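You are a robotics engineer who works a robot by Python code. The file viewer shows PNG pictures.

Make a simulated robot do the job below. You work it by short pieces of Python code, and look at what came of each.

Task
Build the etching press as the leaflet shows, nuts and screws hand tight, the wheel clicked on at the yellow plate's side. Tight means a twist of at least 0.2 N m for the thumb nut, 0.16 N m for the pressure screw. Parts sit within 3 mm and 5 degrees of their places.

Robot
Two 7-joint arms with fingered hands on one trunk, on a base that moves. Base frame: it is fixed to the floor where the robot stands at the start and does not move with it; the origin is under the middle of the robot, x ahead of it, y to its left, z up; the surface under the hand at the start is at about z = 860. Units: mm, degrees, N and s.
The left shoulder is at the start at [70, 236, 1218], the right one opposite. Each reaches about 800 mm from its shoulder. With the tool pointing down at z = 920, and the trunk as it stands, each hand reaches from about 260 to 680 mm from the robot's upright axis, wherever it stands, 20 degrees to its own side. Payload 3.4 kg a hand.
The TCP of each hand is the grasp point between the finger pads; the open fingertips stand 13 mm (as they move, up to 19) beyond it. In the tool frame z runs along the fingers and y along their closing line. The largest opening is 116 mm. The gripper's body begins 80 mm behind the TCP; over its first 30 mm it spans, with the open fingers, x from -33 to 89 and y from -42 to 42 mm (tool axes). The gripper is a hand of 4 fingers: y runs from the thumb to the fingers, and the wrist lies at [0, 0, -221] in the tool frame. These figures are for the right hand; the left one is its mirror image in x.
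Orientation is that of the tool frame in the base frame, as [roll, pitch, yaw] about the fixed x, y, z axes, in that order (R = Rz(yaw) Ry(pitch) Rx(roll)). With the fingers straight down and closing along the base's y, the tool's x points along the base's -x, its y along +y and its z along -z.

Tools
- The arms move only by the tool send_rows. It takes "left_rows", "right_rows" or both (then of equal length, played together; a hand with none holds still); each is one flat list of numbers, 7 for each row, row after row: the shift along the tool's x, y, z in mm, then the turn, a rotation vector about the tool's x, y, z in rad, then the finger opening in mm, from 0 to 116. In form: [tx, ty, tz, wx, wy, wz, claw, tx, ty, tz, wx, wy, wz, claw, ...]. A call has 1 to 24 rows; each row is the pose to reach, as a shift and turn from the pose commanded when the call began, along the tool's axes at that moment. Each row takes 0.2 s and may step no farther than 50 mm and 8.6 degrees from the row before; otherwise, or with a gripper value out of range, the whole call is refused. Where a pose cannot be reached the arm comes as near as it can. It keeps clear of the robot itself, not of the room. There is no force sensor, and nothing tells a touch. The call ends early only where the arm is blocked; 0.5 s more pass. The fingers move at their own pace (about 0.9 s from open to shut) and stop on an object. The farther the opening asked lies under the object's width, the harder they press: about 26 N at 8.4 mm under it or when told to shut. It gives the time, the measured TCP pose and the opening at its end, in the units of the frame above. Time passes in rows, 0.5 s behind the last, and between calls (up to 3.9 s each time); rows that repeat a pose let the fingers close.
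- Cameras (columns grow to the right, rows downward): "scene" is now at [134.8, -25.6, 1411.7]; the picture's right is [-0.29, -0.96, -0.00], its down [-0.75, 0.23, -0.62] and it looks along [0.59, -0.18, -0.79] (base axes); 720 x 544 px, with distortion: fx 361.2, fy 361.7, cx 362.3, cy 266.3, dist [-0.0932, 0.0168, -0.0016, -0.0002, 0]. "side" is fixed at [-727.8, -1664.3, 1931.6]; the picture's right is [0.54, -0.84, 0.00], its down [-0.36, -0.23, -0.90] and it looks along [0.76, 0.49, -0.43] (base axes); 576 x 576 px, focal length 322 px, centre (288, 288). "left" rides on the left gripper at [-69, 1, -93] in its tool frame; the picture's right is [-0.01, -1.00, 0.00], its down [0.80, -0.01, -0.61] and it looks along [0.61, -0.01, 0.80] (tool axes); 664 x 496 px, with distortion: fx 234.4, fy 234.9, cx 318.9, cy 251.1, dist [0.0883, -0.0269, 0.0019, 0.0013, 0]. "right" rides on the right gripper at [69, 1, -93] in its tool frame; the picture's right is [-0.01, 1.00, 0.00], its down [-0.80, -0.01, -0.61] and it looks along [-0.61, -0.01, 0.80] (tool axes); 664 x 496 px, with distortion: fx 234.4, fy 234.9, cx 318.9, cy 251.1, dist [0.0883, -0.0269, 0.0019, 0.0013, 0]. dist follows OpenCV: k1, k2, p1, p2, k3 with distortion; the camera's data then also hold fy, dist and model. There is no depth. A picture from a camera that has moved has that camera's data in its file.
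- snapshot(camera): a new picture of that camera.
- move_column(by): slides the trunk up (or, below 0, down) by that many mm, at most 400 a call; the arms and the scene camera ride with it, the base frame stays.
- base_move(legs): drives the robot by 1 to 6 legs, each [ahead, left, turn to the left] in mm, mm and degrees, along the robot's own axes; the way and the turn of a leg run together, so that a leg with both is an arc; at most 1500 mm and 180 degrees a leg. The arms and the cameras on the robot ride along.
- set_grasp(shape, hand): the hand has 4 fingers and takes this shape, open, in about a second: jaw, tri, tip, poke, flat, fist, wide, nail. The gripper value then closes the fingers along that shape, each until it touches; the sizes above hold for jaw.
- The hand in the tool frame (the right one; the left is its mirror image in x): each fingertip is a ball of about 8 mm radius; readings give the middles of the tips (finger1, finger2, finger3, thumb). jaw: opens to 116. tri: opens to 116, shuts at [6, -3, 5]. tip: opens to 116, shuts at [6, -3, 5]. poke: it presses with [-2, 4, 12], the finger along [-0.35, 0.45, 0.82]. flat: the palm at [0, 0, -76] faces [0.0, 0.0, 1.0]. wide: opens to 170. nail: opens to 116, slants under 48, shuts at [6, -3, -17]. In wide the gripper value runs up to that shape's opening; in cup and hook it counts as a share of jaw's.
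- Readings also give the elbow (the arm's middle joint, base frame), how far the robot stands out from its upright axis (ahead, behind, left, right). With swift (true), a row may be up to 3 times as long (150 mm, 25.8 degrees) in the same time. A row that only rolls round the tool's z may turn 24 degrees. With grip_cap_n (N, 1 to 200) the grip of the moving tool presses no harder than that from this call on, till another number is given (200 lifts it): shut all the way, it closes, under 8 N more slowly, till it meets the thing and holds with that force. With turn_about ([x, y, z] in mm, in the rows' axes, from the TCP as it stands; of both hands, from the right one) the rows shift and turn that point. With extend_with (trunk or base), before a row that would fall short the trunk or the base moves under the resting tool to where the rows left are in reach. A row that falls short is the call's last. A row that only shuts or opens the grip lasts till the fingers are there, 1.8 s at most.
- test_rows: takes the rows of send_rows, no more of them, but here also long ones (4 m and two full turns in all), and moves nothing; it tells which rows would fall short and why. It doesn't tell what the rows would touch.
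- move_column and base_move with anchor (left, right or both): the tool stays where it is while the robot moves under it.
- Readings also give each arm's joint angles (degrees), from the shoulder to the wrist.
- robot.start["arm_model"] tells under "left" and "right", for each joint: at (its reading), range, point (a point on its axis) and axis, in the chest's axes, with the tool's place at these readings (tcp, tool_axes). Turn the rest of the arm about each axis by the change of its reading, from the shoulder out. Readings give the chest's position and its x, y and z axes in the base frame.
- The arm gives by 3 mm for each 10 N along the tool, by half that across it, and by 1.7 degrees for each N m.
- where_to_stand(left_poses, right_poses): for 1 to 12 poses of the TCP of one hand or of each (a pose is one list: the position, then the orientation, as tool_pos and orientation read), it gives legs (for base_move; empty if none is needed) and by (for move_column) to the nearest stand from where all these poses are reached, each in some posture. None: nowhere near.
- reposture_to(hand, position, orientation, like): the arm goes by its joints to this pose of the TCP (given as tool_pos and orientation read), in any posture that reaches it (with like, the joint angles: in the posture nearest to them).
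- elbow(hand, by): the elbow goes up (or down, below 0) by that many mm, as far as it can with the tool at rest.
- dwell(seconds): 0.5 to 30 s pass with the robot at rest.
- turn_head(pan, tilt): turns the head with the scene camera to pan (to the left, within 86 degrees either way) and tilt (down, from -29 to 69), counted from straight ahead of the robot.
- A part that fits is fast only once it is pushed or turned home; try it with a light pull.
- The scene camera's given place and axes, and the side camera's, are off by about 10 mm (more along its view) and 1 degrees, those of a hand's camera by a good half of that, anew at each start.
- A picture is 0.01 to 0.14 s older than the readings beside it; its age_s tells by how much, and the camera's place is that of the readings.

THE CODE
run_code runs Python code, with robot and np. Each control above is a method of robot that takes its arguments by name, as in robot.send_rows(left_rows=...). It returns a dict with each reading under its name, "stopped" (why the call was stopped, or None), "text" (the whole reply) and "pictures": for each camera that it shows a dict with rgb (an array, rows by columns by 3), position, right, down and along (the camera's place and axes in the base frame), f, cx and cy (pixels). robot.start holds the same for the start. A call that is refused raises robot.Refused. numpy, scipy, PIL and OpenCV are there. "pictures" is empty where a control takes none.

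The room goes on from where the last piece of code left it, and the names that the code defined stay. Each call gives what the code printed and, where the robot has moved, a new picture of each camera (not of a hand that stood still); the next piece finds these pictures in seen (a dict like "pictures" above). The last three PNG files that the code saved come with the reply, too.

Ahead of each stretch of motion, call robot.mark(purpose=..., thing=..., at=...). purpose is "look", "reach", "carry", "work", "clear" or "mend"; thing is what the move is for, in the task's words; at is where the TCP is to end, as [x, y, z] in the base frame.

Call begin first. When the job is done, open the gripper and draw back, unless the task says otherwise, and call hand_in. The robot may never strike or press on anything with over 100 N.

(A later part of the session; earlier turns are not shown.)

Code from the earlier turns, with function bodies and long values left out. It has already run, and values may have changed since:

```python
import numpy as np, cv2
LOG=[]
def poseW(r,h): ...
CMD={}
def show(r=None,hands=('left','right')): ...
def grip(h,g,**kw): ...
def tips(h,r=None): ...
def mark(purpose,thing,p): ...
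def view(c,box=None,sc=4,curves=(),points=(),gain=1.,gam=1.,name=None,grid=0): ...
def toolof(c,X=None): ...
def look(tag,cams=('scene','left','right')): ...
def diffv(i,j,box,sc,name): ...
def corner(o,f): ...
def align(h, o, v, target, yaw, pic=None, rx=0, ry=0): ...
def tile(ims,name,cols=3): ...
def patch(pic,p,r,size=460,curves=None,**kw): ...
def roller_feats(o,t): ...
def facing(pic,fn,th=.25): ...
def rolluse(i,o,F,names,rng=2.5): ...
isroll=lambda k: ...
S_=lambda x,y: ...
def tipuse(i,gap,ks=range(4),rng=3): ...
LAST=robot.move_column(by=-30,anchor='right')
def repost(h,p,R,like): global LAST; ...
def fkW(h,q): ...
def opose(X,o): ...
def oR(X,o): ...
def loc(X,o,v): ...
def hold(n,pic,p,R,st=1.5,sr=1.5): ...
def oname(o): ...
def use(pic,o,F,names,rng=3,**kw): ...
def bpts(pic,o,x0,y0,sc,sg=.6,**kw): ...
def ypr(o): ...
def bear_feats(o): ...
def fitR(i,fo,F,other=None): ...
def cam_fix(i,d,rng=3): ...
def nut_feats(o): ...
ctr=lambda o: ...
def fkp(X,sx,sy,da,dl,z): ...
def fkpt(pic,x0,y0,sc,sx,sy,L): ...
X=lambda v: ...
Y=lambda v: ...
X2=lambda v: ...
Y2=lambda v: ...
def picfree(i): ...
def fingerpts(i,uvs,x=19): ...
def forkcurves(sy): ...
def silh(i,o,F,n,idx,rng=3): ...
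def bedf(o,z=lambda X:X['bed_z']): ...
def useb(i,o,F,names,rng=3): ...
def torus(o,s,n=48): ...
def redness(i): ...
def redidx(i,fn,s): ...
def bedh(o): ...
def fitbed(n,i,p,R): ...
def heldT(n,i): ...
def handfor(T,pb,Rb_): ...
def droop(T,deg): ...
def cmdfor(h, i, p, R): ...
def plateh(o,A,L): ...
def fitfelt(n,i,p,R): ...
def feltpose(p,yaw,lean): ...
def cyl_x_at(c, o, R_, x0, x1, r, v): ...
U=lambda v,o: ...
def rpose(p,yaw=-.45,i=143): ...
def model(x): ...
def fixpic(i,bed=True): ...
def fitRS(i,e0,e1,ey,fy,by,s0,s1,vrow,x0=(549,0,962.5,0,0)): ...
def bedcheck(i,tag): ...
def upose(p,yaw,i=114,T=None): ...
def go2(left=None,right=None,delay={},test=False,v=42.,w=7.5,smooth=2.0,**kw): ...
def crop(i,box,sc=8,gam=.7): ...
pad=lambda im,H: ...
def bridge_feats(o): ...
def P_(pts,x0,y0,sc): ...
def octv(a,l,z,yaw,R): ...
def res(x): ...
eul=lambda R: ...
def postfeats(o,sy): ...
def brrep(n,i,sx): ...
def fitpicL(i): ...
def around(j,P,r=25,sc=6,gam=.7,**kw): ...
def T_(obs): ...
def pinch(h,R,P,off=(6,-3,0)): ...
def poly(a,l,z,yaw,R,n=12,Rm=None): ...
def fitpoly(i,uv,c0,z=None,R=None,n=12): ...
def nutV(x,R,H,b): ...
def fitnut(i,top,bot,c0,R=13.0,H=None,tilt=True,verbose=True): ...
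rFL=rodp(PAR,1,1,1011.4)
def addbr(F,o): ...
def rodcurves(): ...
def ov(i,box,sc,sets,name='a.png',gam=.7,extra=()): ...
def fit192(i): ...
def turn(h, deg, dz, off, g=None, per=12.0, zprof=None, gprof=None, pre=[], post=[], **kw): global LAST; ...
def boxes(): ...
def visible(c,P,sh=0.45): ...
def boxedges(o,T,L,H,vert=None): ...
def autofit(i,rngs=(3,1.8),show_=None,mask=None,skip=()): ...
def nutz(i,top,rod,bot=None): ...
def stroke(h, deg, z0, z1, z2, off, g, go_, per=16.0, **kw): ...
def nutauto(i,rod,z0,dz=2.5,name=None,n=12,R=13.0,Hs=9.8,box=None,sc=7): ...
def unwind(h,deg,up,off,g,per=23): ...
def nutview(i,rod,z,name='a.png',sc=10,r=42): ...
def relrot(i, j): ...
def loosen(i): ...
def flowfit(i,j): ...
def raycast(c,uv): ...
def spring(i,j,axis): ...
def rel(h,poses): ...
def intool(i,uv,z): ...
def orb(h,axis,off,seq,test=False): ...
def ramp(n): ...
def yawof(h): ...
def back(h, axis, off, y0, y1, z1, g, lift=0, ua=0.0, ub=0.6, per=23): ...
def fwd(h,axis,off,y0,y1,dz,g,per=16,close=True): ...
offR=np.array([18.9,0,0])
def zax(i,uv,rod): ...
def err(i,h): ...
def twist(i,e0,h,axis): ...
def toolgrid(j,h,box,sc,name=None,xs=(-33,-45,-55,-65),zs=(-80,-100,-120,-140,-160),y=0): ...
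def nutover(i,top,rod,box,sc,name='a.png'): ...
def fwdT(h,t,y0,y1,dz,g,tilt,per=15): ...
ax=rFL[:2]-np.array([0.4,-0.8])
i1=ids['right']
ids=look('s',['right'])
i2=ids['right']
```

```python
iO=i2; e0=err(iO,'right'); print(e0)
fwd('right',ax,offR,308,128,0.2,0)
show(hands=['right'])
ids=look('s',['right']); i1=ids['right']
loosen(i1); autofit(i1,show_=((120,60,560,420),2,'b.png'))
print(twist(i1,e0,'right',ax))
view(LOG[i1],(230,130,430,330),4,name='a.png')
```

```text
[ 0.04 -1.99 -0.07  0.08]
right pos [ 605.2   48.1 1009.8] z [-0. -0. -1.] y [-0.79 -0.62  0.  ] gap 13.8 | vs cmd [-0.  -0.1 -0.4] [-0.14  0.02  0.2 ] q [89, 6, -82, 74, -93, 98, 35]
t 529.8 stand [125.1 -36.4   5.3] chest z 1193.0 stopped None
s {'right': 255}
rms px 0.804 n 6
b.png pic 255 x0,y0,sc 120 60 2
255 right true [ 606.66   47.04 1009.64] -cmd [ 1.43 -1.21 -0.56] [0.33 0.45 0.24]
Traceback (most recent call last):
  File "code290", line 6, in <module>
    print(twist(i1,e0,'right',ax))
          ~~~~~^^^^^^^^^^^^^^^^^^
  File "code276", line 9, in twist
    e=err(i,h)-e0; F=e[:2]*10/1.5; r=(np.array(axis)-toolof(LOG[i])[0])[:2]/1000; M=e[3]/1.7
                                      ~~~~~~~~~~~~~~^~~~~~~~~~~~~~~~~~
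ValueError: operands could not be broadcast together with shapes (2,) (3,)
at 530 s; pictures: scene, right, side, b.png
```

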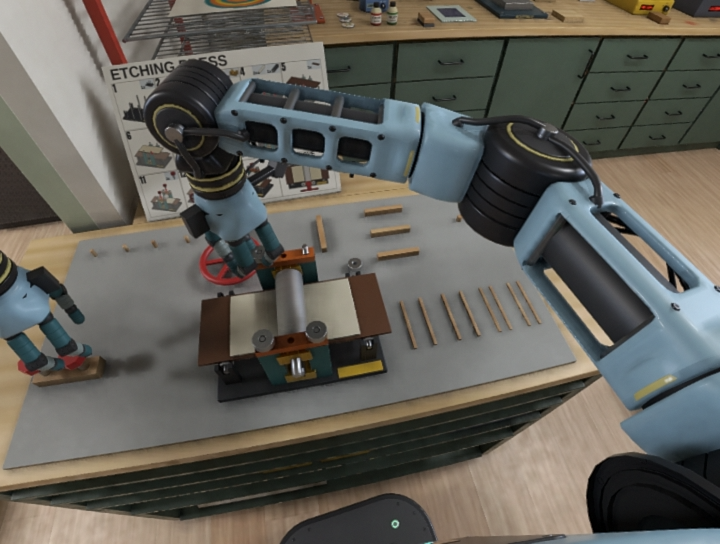

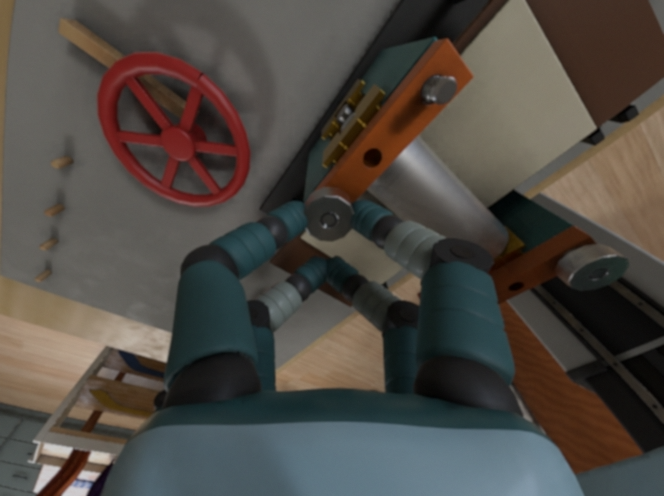

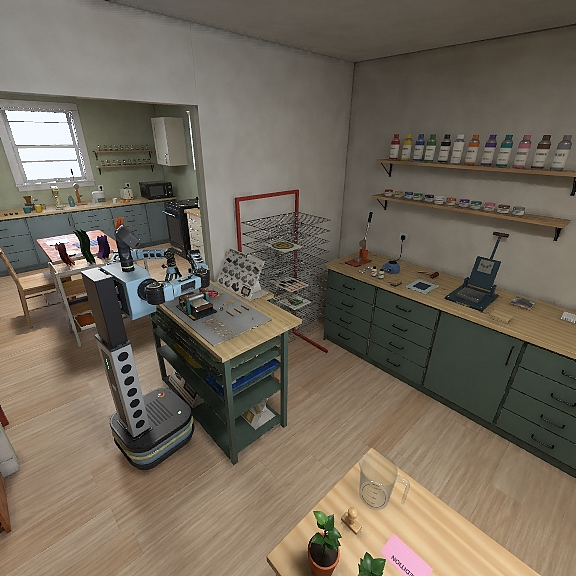

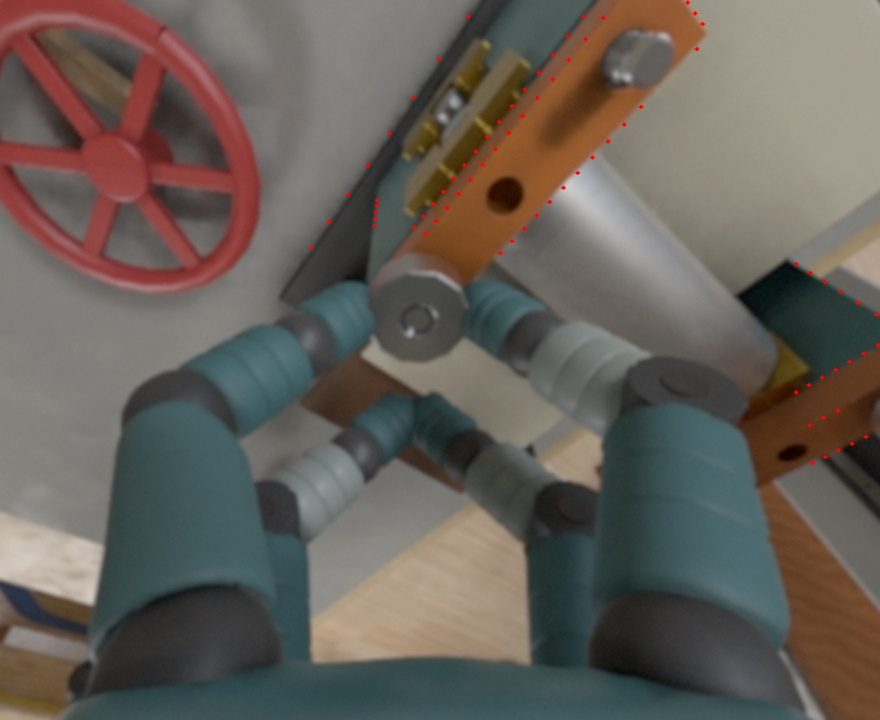

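```python
ax3=np.array([*rFL[:2],1011.4])
print(twist(i1,e0,'right',ax3))
autofit(i1,show_=((250,0,664,330),3,'b.png'))
view(LOG[i1],(280,170,380,270),8,name='a.png')
```

```text
(np.float64(-0.09488452944067814), np.float64(0.09463524040505729), array([9.2, 5.3]))
rms px 0.774 n 6
b.png pic 255 x0,y0,sc 250 0 3
255 right true [ 606.66   47.02 1009.65] -cmd [ 1.43 -1.22 -0.55] [0.35 0.46 0.23]
a.png pic 255 x0,y0,sc 280 170 8
at 530 s; pictures: b.png, a.png
```

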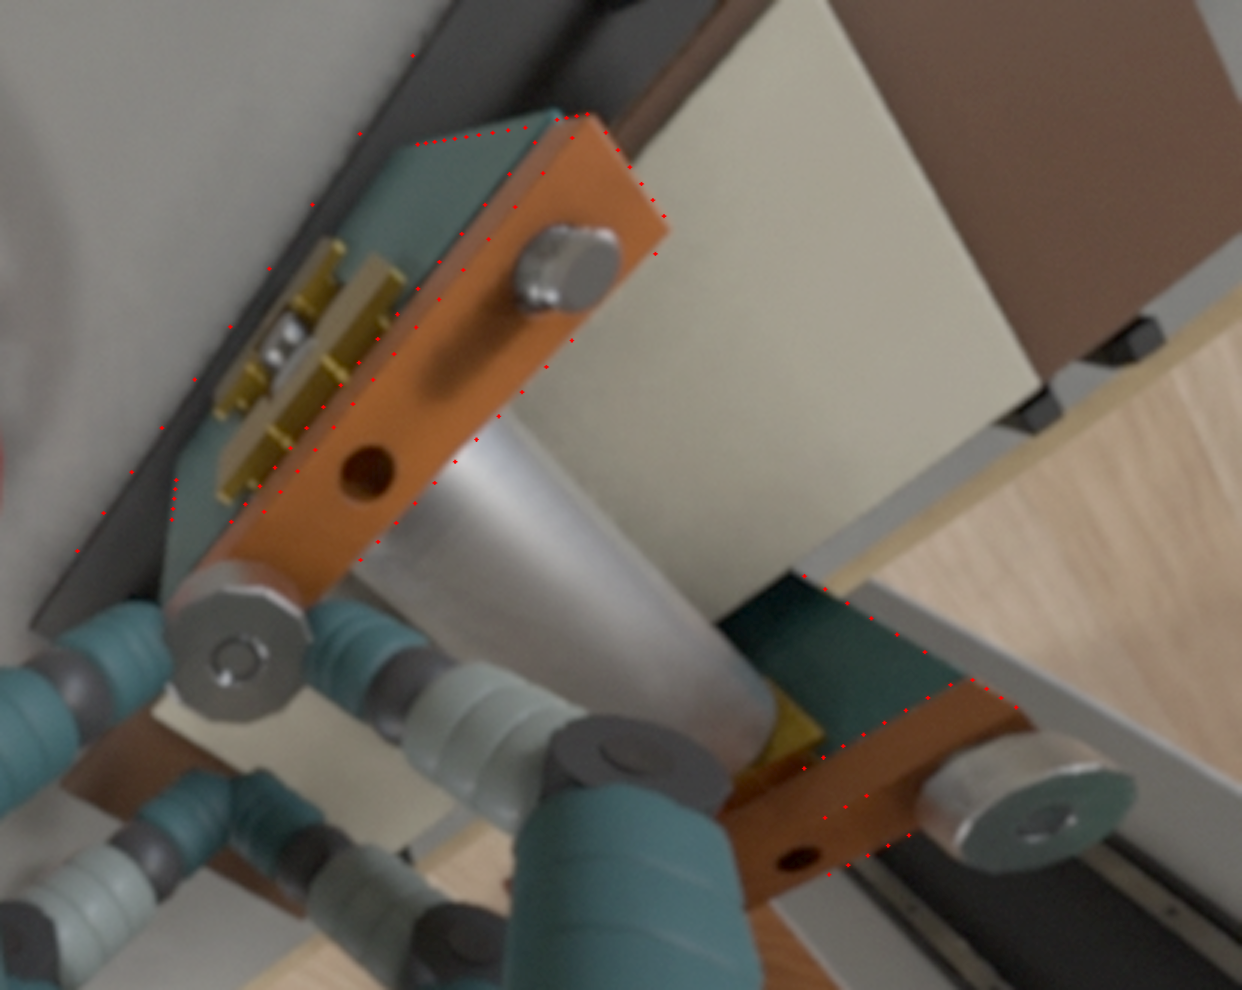

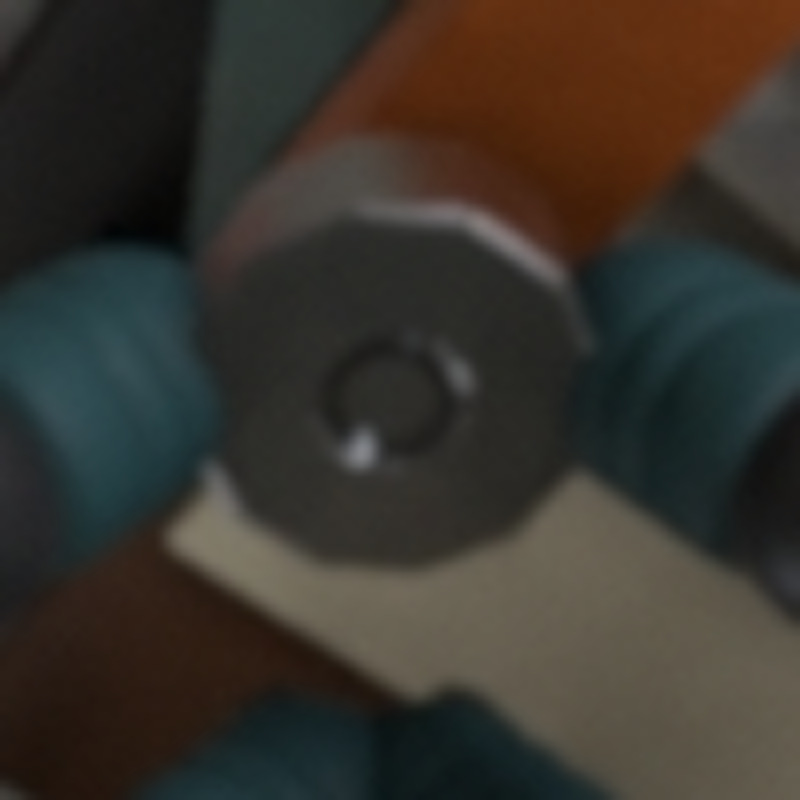

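```python
e1=err(i1,'right'); print(e1)
ims=[]
def tstep(h,axis,off,y1,z,g,e,ax3):
    orb(h,axis,off,[(y1,z,g)])
    i=look('s',[h])[h]
    loosen(i); autofit(i)
    t=twist(i,e,h,ax3); print('yaw',y1,'twist',np.round(t[0],2),np.round(t[1],2),np.round(t[2],1))
    return i,t
def strip(ids,box,sc,name):
    import PIL.Image as I
    W=[]
    for i in ids:
        a=LOG[i]['rgb'][box[1]:box[3],box[0]:box[2]]
        a=(255*(a/255.)**0.75).astype(np.uint8)
        W.append(np.array(I.fromarray(a).resize((a.shape[1]*sc,a.shape[0]*sc),I.BICUBIC)))
    I.fromarray(np.hstack(W)).save(name)
z=CMD['right'][0][2]
yy=128
for k in range(4):
    yy-=8
    i,t=tstep('right',ax,offR,yy,z,0,e1,ax3); ims.append(i)
    if abs(t[1])>0.26 or abs(t[0])>0.26: break
strip([i1]+ims,(295,185,365,255),5,'a.png')
```

```text
[ 1.43 -1.22 -0.55  0.23]
s {'right': 256}
rms px 0.859 n 6
256 right true [ 608.87   48.63 1010.03] -cmd [ 1.45 -1.08 -0.17] [0.32 0.48 0.26]
yaw 120 twist 0.0 0.01 [0.1 0.9]
s {'right': 257}
rms px 0.917 n 6
257 right true [ 610.96   49.86 1009.61] -cmd [ 1.18 -1.02 -0.59] [0.26 0.49 0.2 ]
yaw 112 twist 0.0 -0.02 [-1.7  1.4]
s {'right': 258}
rms px 0.955 n 6
258 right true [ 613.37   51.51 1009.74] -cmd [ 1.07 -0.18 -0.46] [0.07 0.51 0.26]
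yaw 104 twist 0.03 0.02 [-2.4  6.9]
s {'right': 259}
rms px 0.78 n 6
259 right true [ 616.92   50.99 1009.84] -cmd [ 2.03 -1.16 -0.36] [-0.06  0.49 -0.09]
yaw 96 twist -0.26 -0.19 [4.  0.4]
at 533 s; pictures: scene, right, side, a.png
```

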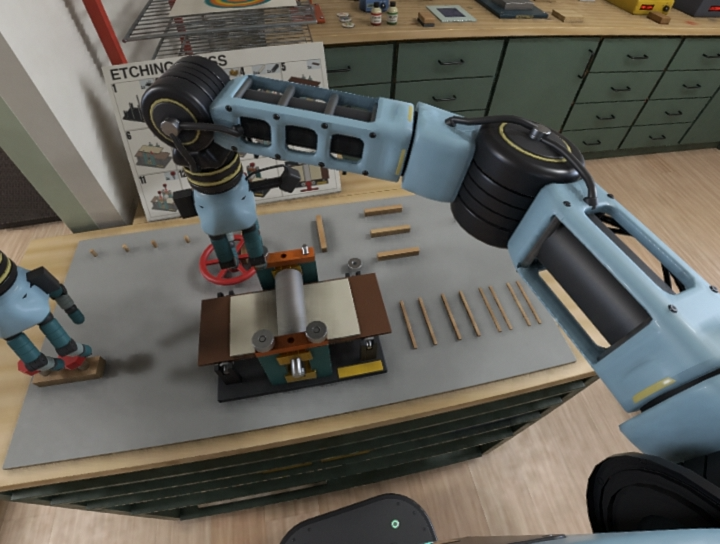

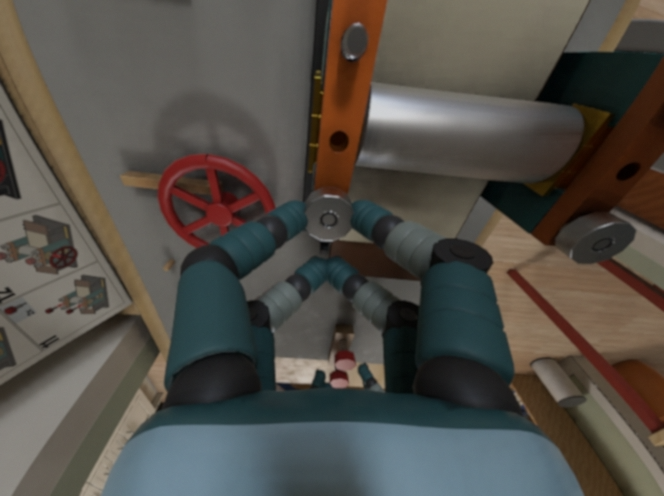

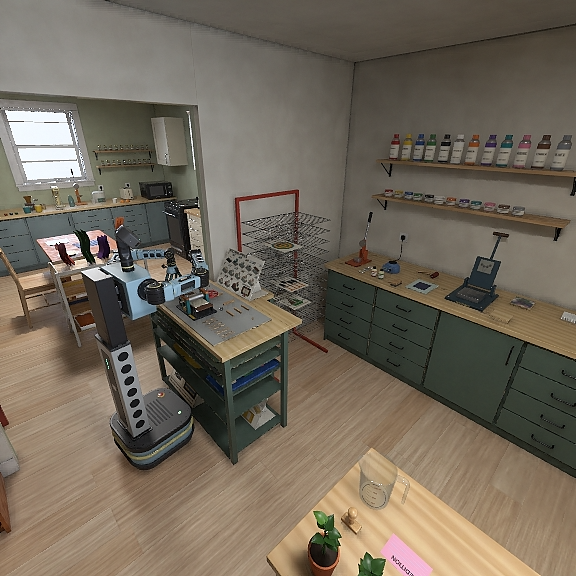

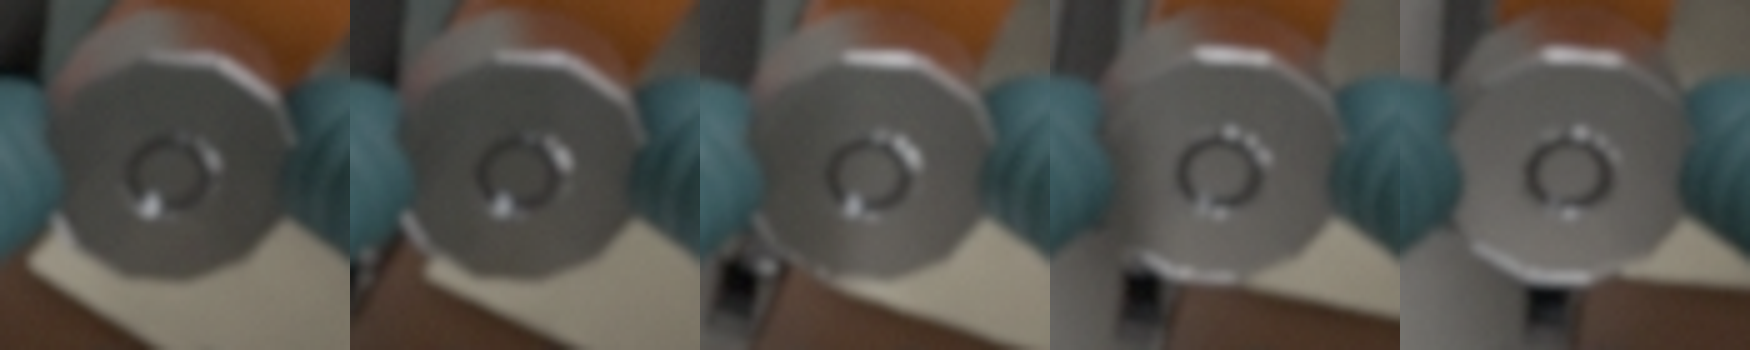

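```python
def ndiff(i,j,box=(300,190,358,245)):
    a=LOG[i]['rgb'][box[1]:box[3],box[0]:box[2]].astype(float).mean(2); b=LOG[j]['rgb'][box[1]:box[3],box[0]:box[2]].astype(float).mean(2)
    return np.abs(a-b).mean()
ims2=[ims[-1]]
for k in range(2):
    yy-=8
    i,t=tstep('right',ax,offR,yy,z,0,e1,ax3); ims2.append(i); show(hands=['right'])
    if t[1]>0.3: break
strip(ims2,(295,185,365,255),7,'a.png')
```

```text
s {'right': 260}
rms px 0.281 n 6
260 right true [ 619.47   50.95 1010.19] -cmd [ 1.94 -1.29 -0.01] [ 0.16  0.09 -0.08]
yaw 88 twist -0.25 -0.19 [ 3.4 -0.5]
right pos [ 618.8   51.6 1009.7] z [-0.  0. -1.] y [-1.    0.04  0.  ] gap 13.8 | vs cmd [ 1.3 -0.6 -0.5] [ 0.1  0.1 -0.1] q [89, 4, -81, 69, -94, 98, 73]
t 533.6 stand [125.1 -36.4   5.3] chest z 1193.0 stopped None
s {'right': 261}
rms px 0.445 n 6
261 right true [ 620.07   51.64 1011.31] -cmd [-0.08 -0.32  1.11] [0.31 0.26 0.17]
yaw 80 twist 0.17 -0.04 [-10.1   6. ]
right pos [ 620.    51.  1009.9] z [-0.  0. -1.] y [-0.98  0.17  0.  ] gap 13.8 | vs cmd [-0.2 -1.  -0.3] [0.23 0.16 0.2 ] q [89, 3, -81, 68, -94, 98, 80]
t 534.5 stand [125.  -36.4   5.3] chest z 1193.0 stopped None
at 534 s; pictures: scene, right, side, a.png
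```

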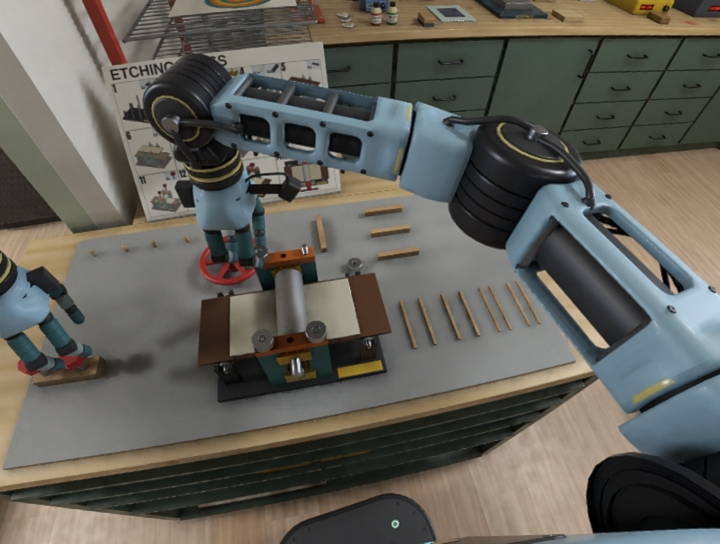

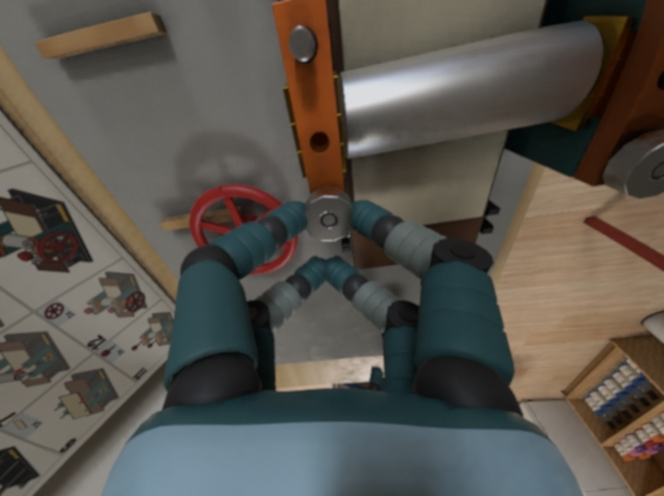

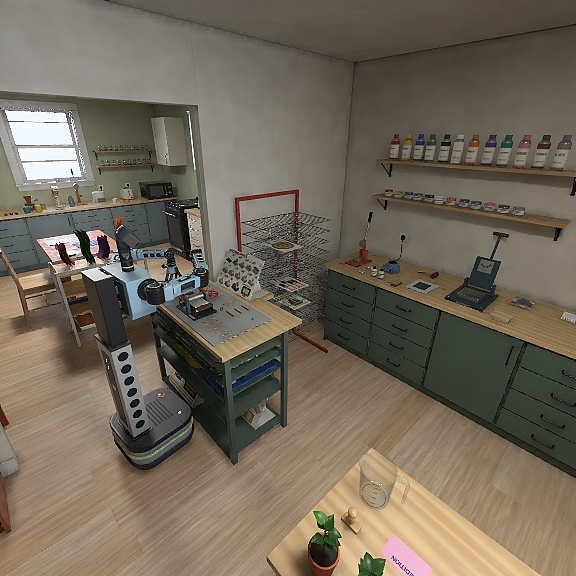

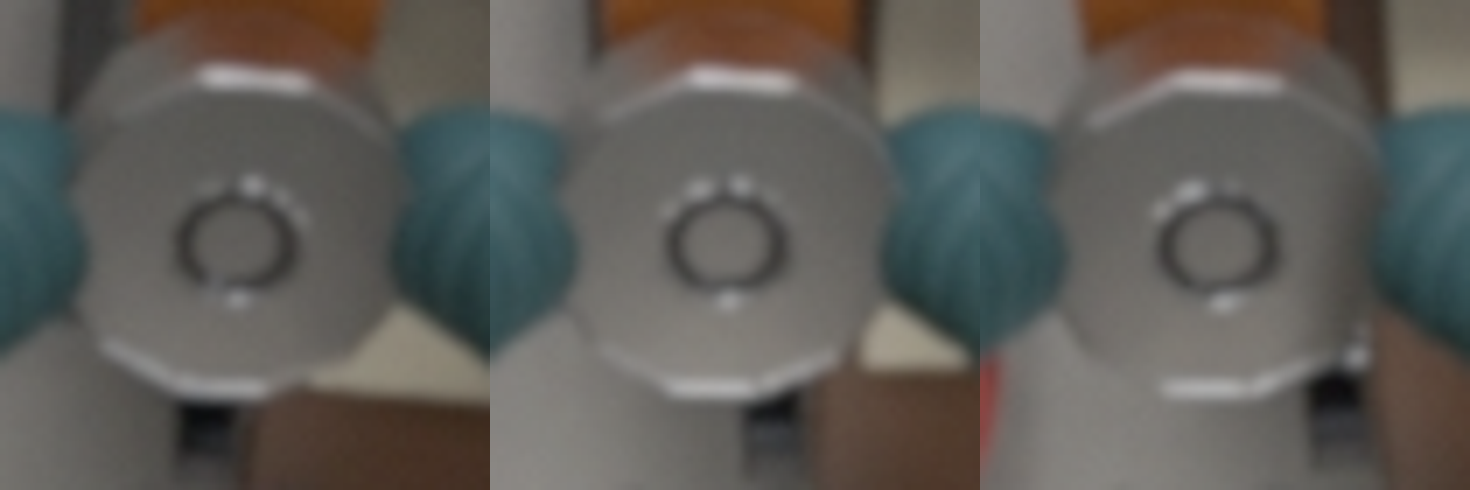

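```python
ims3=[ims2[-1]]
yy-=8
i,t=tstep('right',ax,offR,yy,z,0,e1,ax3); ims3.append(i); show(hands=['right'])
strip(ims3,(295,185,365,255),7,'a.png')
```

```text
s {'right': 262}
rms px 0.687 n 6
262 right true [ 624.46   50.07 1009.47] -cmd [ 1.75 -1.25 -0.73] [0.13 0.13 0.22]
yaw 72 twist -0.05 -0.01 [ 2.1 -0.2]
right pos [ 623.7   51.5 1009.4] z [ 0.  0. -1.] y [-0.95  0.31  0.  ] gap 13.8 | vs cmd [ 1.   0.2 -0.8] [ 0.19 -0.06  0.2 ] q [89, 3, -81, 68, -94, 98, 88]
t 535.3 stand [125.1 -36.4   5.3] chest z 1194.1 stopped None
at 535 s; pictures: scene, right, side, a.png
```

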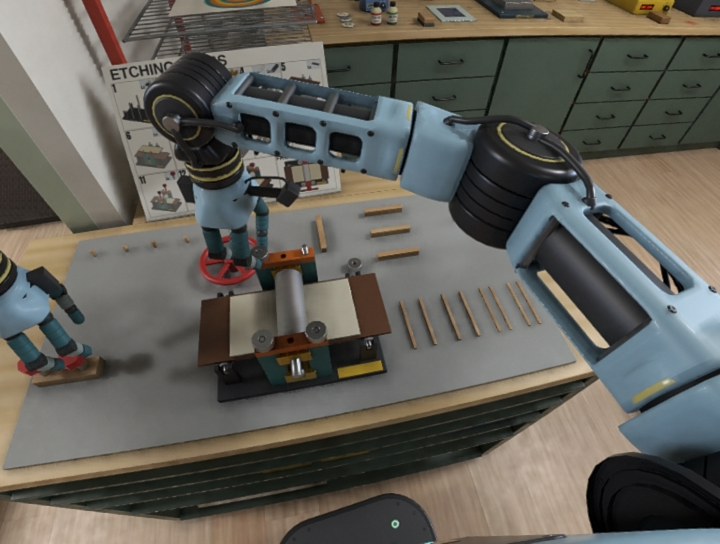

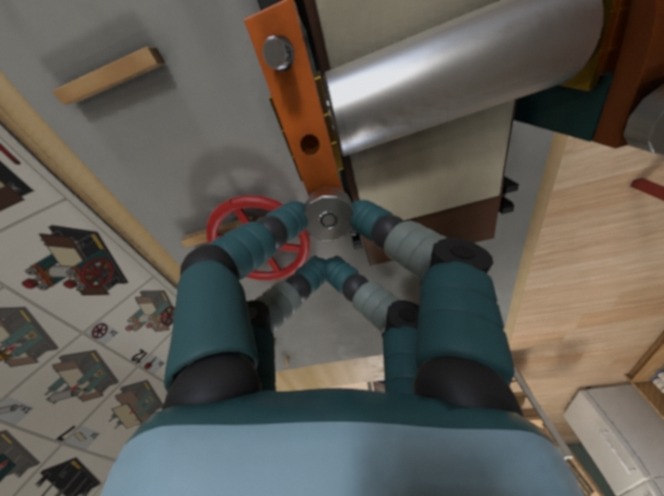

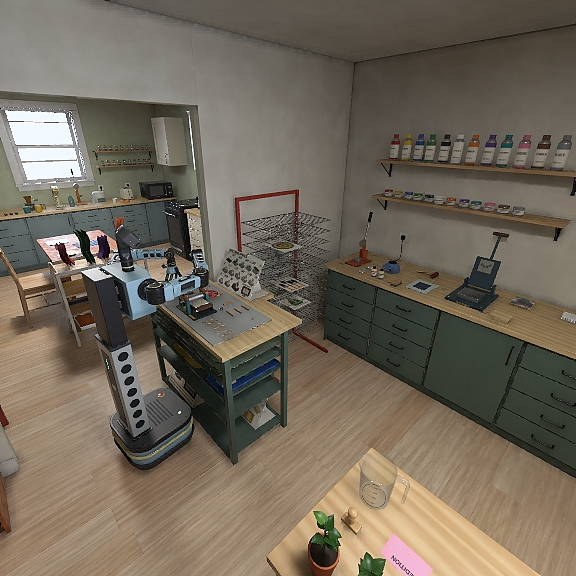

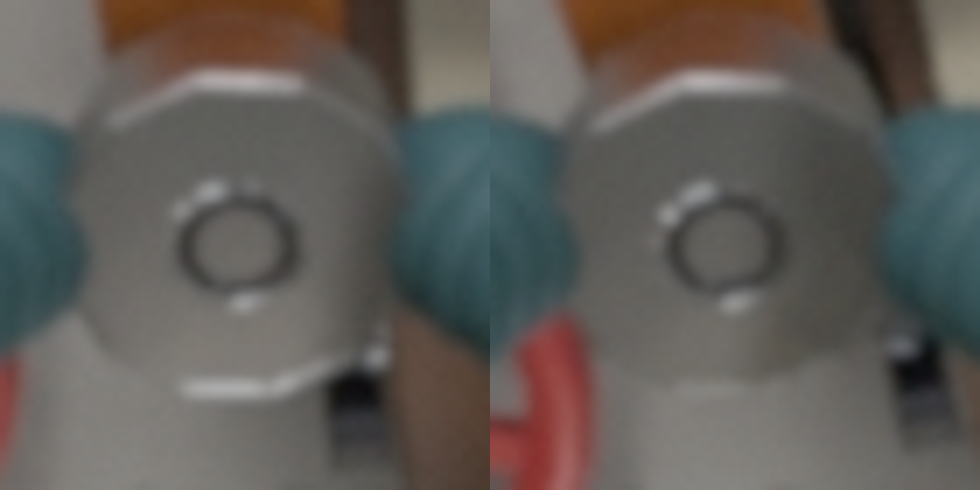

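```python
yy-=8
i,t=tstep('right',ax,offR,yy,z,0,e1,ax3); ims3.append(i); show(hands=['right'])
strip(ims3,(295,185,365,255),7,'a.png')
```

```text
s {'right': 263}
rms px 0.659 n 6
263 right true [ 626.85   48.75 1009.62] -cmd [ 1.7  -1.59 -0.58] [0.23 0.17 0.46]
yaw 64 twist 0.08 0.13 [ 1.8 -2.4]
right pos [ 625.6   49.1 1011.1] z [ 0.  0. -1.] y [-0.9   0.43 -0.  ] gap 13.8 | vs cmd [ 0.5 -1.2  0.9] [ 0.18 -0.09  0.4 ] q [89, 3, -81, 68, -94, 98, 95]
t 536.2 stand [125.1 -36.4   5.3] chest z 1194.2 stopped None
at 536 s; pictures: scene, right, side, a.png
```

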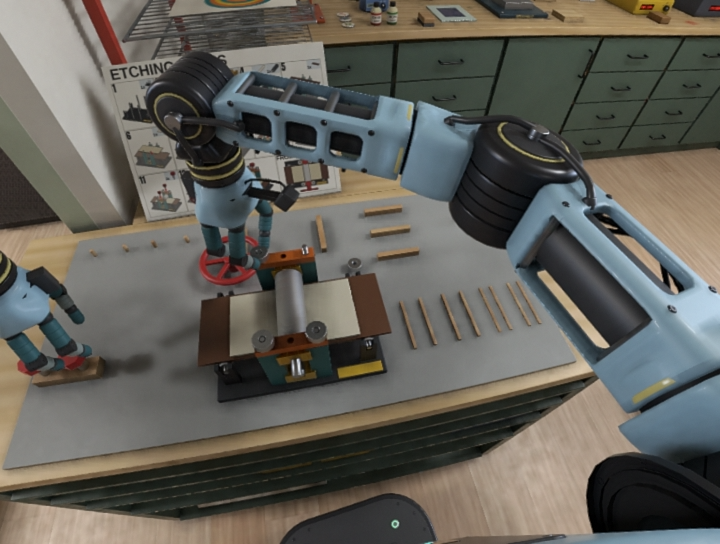

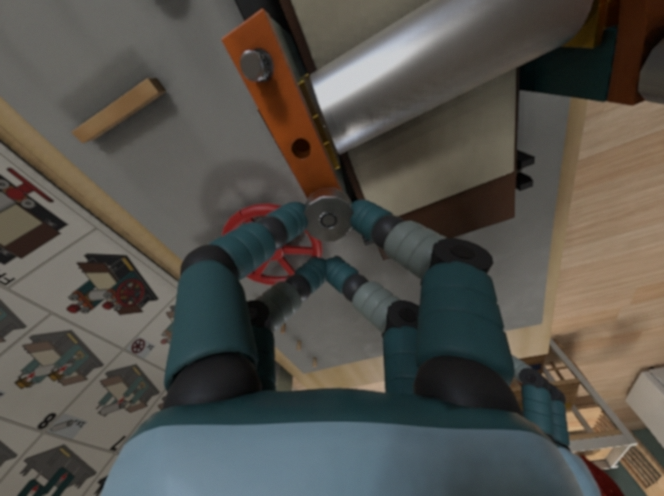

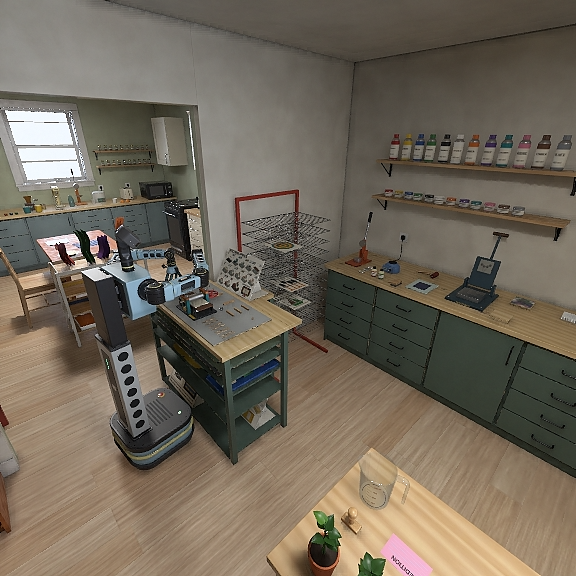

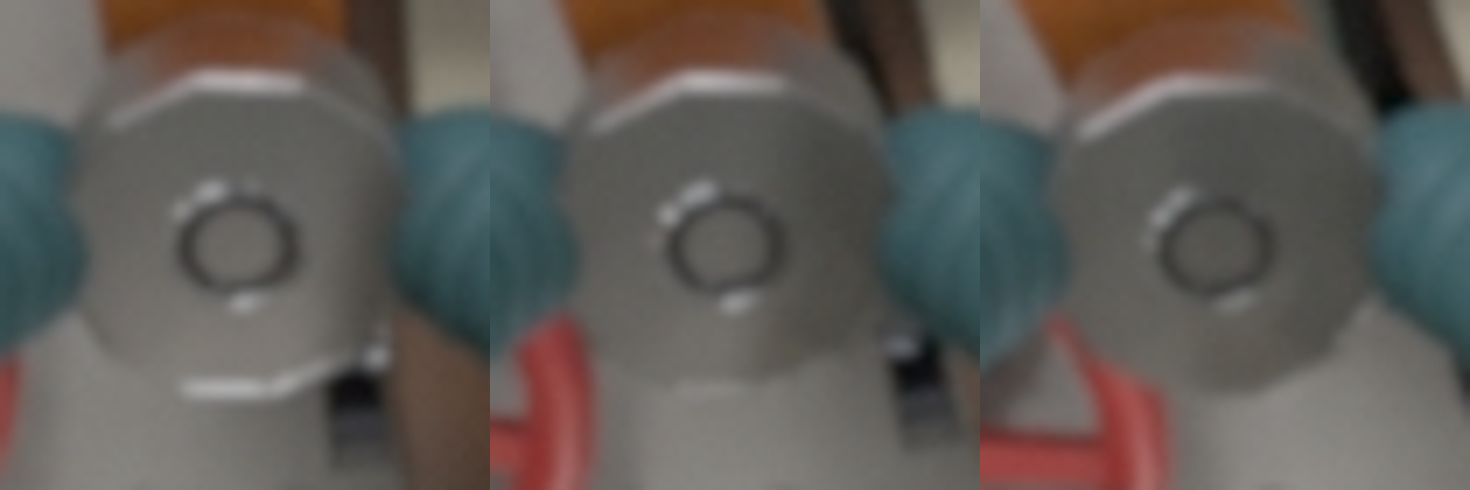

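```python
yy-=7
i,t=tstep('right',ax,offR,yy,z,0,e1,ax3); ims3.append(i); show(hands=['right'])
grip('right',35)
j=look('s',['right'])['right']; loosen(j); autofit(j); show(hands=['right'])
print(spring(i,j,ax3))
print('prev step rel. to open', twist(ims3[-2],err(j,'right'),'right',ax3), twist(i,err(j,'right'),'right',ax3))
strip(ims3[-2:]+[j],(295,185,365,255),7,'a.png')
```

```text
s {'right': 264}
rms px 0.304 n 6
264 right true [ 626.82   48.98 1008.17] -cmd [-0.34 -0.22 -2.03] [ 0.21 -0.15  0.65]
yaw 57 twist 0.5 0.24 [-11.8   6.7]
right pos [ 627.4   48.6 1010.4] z [ 0.  0. -1.] y [-0.84  0.54 -0.  ] gap 13.5 | vs cmd [ 0.2 -0.6  0.2] [ 0.17 -0.11  0.4 ] q [89, 3, -81, 67, -94, 98, 101]
t 537.0 stand [125.  -36.4   5.3] chest z 1194.2 stopped None
s {'right': 265}
rms px 0.382 n 6
265 right true [ 627.52   46.93 1011.59] -cmd [ 0.36 -2.27  1.39] [-0.04 -0.21  0.13]
right pos [ 626.5   48.5 1011.1] z [ 0.  0. -1.] y [-0.84  0.54  0.  ] gap 36.1 | vs cmd [-0.7 -0.7  0.9] [ 0.08 -0.05  0.1 ] q [89, 3, -81, 67, -94, 98, 102]
t 538.3 stand [125.  -36.4   5.3] chest z 1193.5 stopped None
spring back [-1.01 -0.41  0.89 -0.05  0.03 -0.28] sd [0.02 0.01 0.03 0.01 0.01 0.  ] n 198 | F [ 6.7  2.7 -3. ] Mz at TCP 0.167, twist about the axis 0.082
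None
prev step rel. to open (np.float64(0.0924340381199242), np.float64(0.19389430603110583), array([8.9, 4.5])) (np.float64(0.513527579613316), np.float64(0.3065823098442102), array([-4.7, 13.6]))
at 538 s; pictures: scene, right, side, a.png
```

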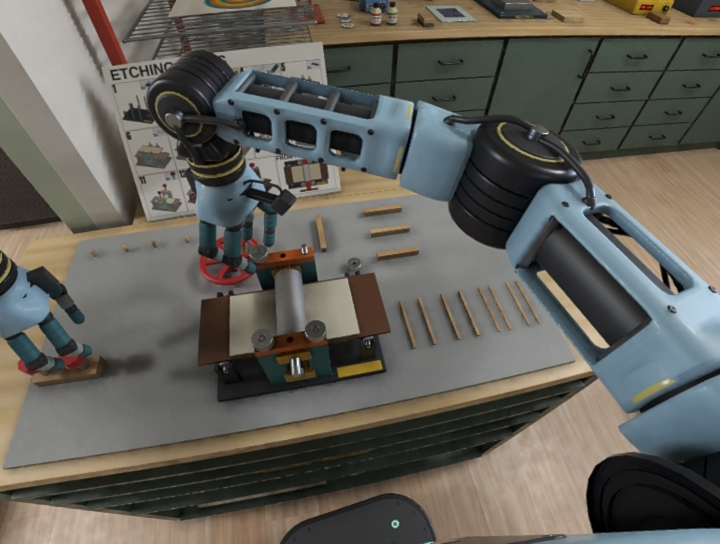

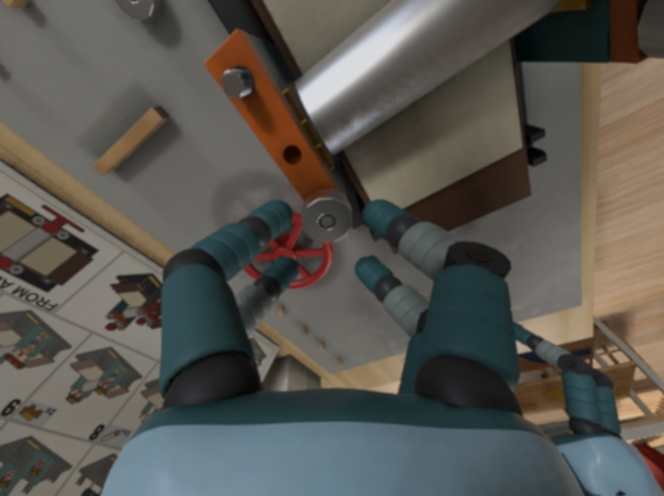

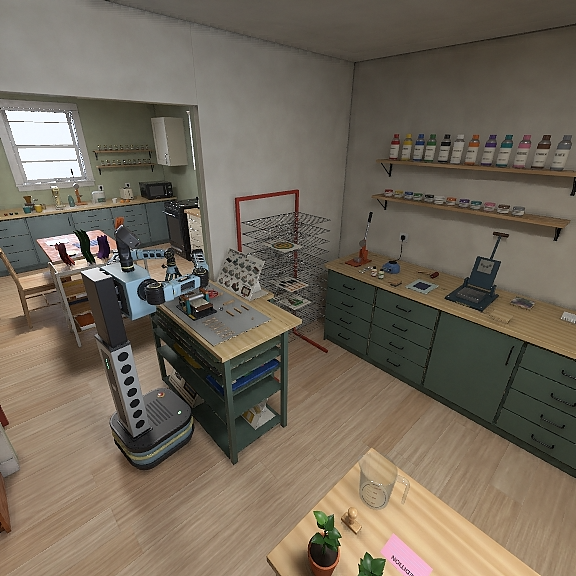

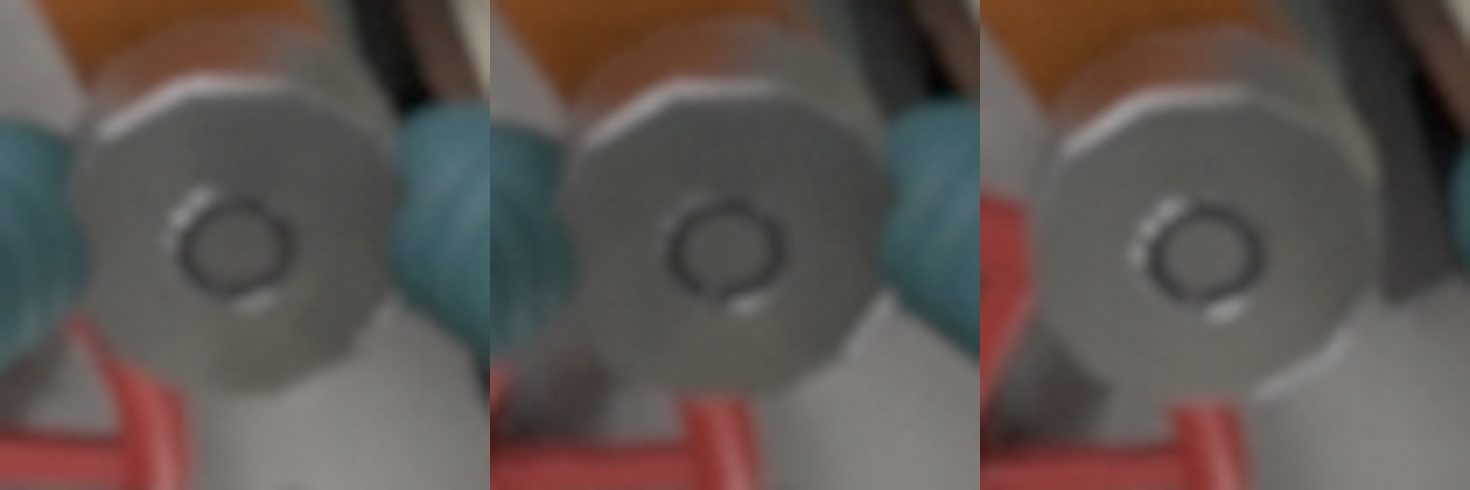

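```python
uvj=np.array([295+(1206-980)/7,185+257/7]); uvi=np.array([295+(727-490)/7,185+248/7])
print(uvj,uvi)
for zz in (-1.5,-0.5,0.5): print(zz,intool(j,uvj,zz),intool(i,uvi,zz))
view(LOG[j],(260,170,400,270),7,name='a.png',points=[uvj] if False else ())
print(tips('right'))
```

```text
[327.29 221.71] [328.86 220.43]
-1.5 [17.84  0.04 -1.52] [18.6   0.87 -1.58]
-0.5 [17.25  0.08 -0.52] [18.02  0.91 -0.58]
0.5 [16.67  0.12  0.48] [17.44  0.95  0.42]
a.png pic 265 x0,y0,sc 260 170 7
[[ 594.36   46.54 1007.27]
 [ 615.7    78.23 1005.93]
 [ 657.71   50.57 1007.03]
 [ 638.59   18.99 1007.17]]
at 538 s; pictures: a.png
```

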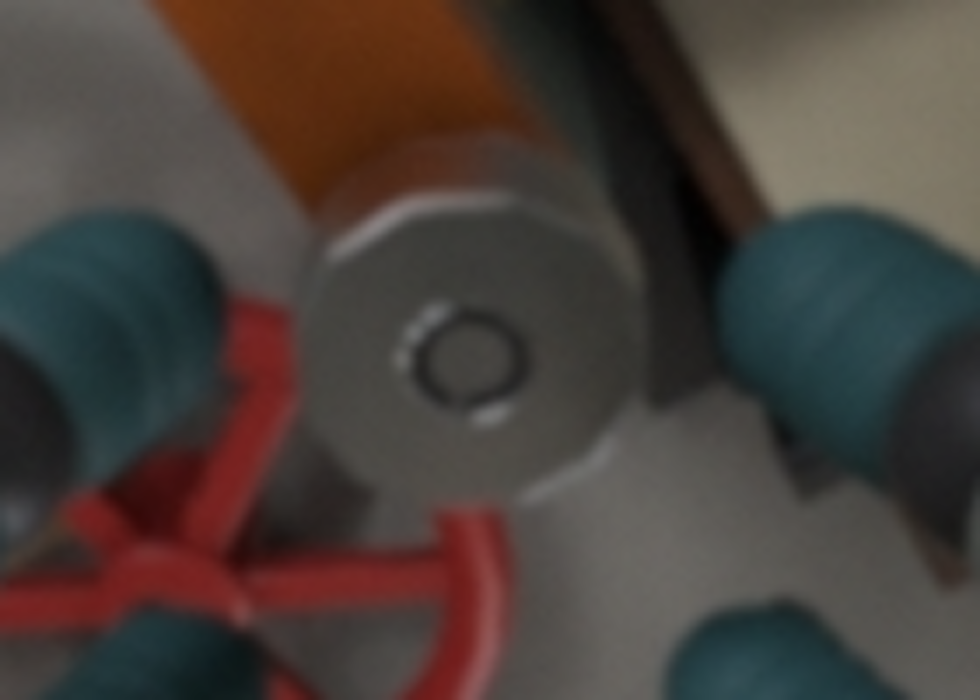

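```python
Rr=CMD['right'][1]
ax=ax+(Rr@np.array([-1.4,-0.6,0]))[:2]; print(ax)
eO=err(j,'right')
z=1009.9
orb('right',ax,offR,[(57,z,24),(57,z,10),(57,z,0),(57,z,0),(53,z,0),(47,z,0)])
yy=47
i=look('s',['right'])['right']; loosen(i); autofit(i); show(hands=['right']); print(twist(i,eO,'right',ax3))
ims4=[j,i]
strip(ims4,(295,185,365,255),7,'a.png')
```

```text
[618.13  34.2 ]
s {'right': 266}
rms px 0.371 n 6
266 right true [ 632.84   48.46 1011.68] -cmd [1.82 0.45 1.78] [ 0.39 -0.01  0.26]
right pos [ 632.    49.  1009.2] z [-0.    0.01 -1.  ] y [-0.73  0.68  0.01] gap 20.0 | vs cmd [ 1.   0.9 -0.7] [0.28 0.15 0.2 ] q [88, 3, -79, 66, -97, 98, 110]
t 540.5 stand [125.1 -36.3   5.3] chest z 1196.9 stopped None
(np.float64(0.20293681025892857), np.float64(0.07684113734913944), array([ 9.8, 18.1]))
at 541 s; pictures: scene, right, side, a.png
```

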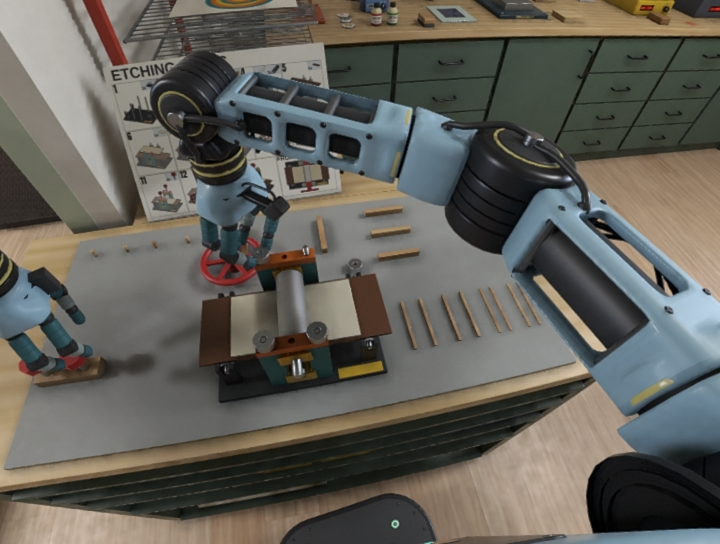

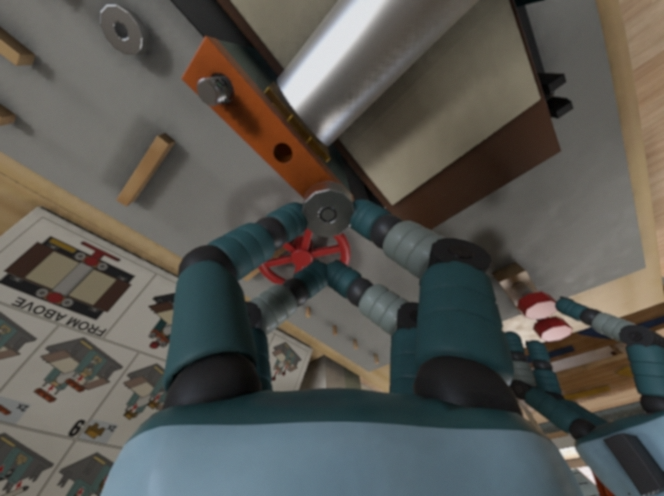

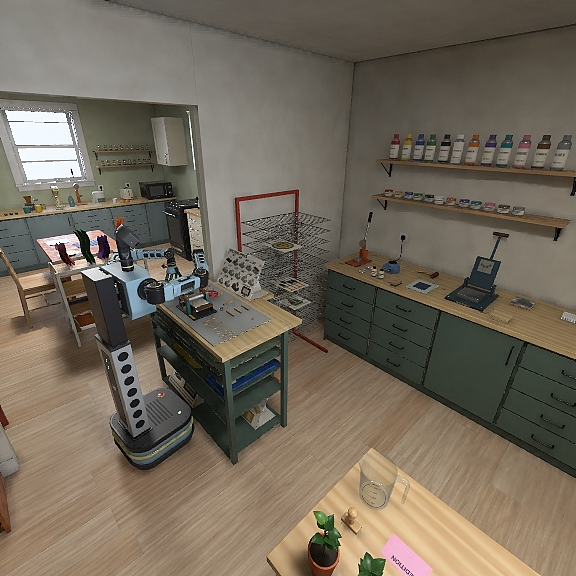

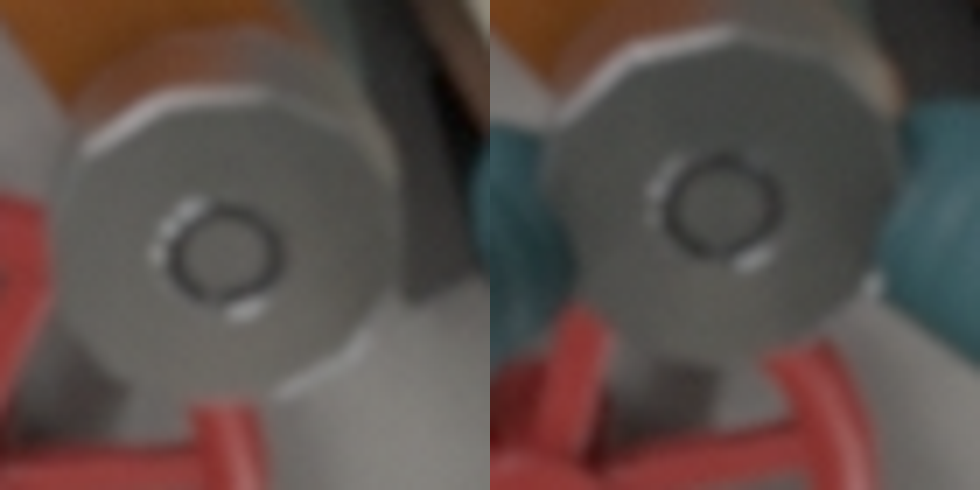

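```python
p,R=poseW('right') if False else (None,None)
T=tips('right'); pc,Rc=toolof(LOG[i])
print(np.round((T-CMD['right'][0])@CMD['right'][1],1))
uv=np.array([295+(722-490)/7,185+207/7])
for zz in (-2.5,-1.5,-0.5): print(zz,intool(i,uv,zz))
strip([ims3[-1],i],(250,170,410,310),5,'a.png')
print(LAST['text'][:1500])
```

```text
[[ 17.7  17.5   4.9]
 [-20.7   4.7   1.3]
 [-20.   -5.4  -0.8]
 [ 16.7 -16.3   4. ]]
-2.5 [22.37  0.36 -2.61]
-1.5 [21.82  0.4  -1.61]
-0.5 [21.27  0.44 -0.61]
time_s: 540.5
left_tool_pos: [617.5, 171.1, 961.1]
left_orientation: [-179.9, -0.2, -81.6]
left_finger_gap: 43.4
left_shape: tri
left_fingertips: [[-18.9, 29.9, 4.3], [18.7, 29.5, 5.0], [19.6, -29.8, 5.4], [-18.6, -29.6, 5.2]]
left_joint angles: [87.1, 66.2, -88.5, 105.2, -91.8, 88.9, 56.1]
left_elbow: [387.9, 375.5, 1188.7]
right_tool_pos: [625.1, -105.4, 1009.2]
right_orientation: [179.7, 0.1, -146.8]
right_finger_gap: 20.0
right_shape: jaw
right_fingertips: [[19.0, 17.6, 4.3], [-19.3, 4.7, 0.7], [-18.6, -5.4, -1.5], [18.1, -16.2, 3.2]]
right_joint angles: [87.6, 2.8, -79.0, 65.7, -96.6, 98.5, 110.5]
right_elbow: [417.7, -333.8, 1189.3]
right joints allow a turn about the tool's z of: [60.0, -280.0]
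trunk travel left (down, up): [-702.0, 238.0]
robot x, y, heading: [112.6, -65.5, -8.7]
stands out: [570.0, 263.0, 543.0, 291.0]
chest position: [116.8, -61.2, 1196.9]
chest axes: [[0.9889, -0.1483, -0.0045], [0.1483, 0.9889, -0.0025], [0.0048, 0.0018, 1.0]]
head pan, tilt: [-16.7, 51.6]
at 541 s; pictures: a.png
```

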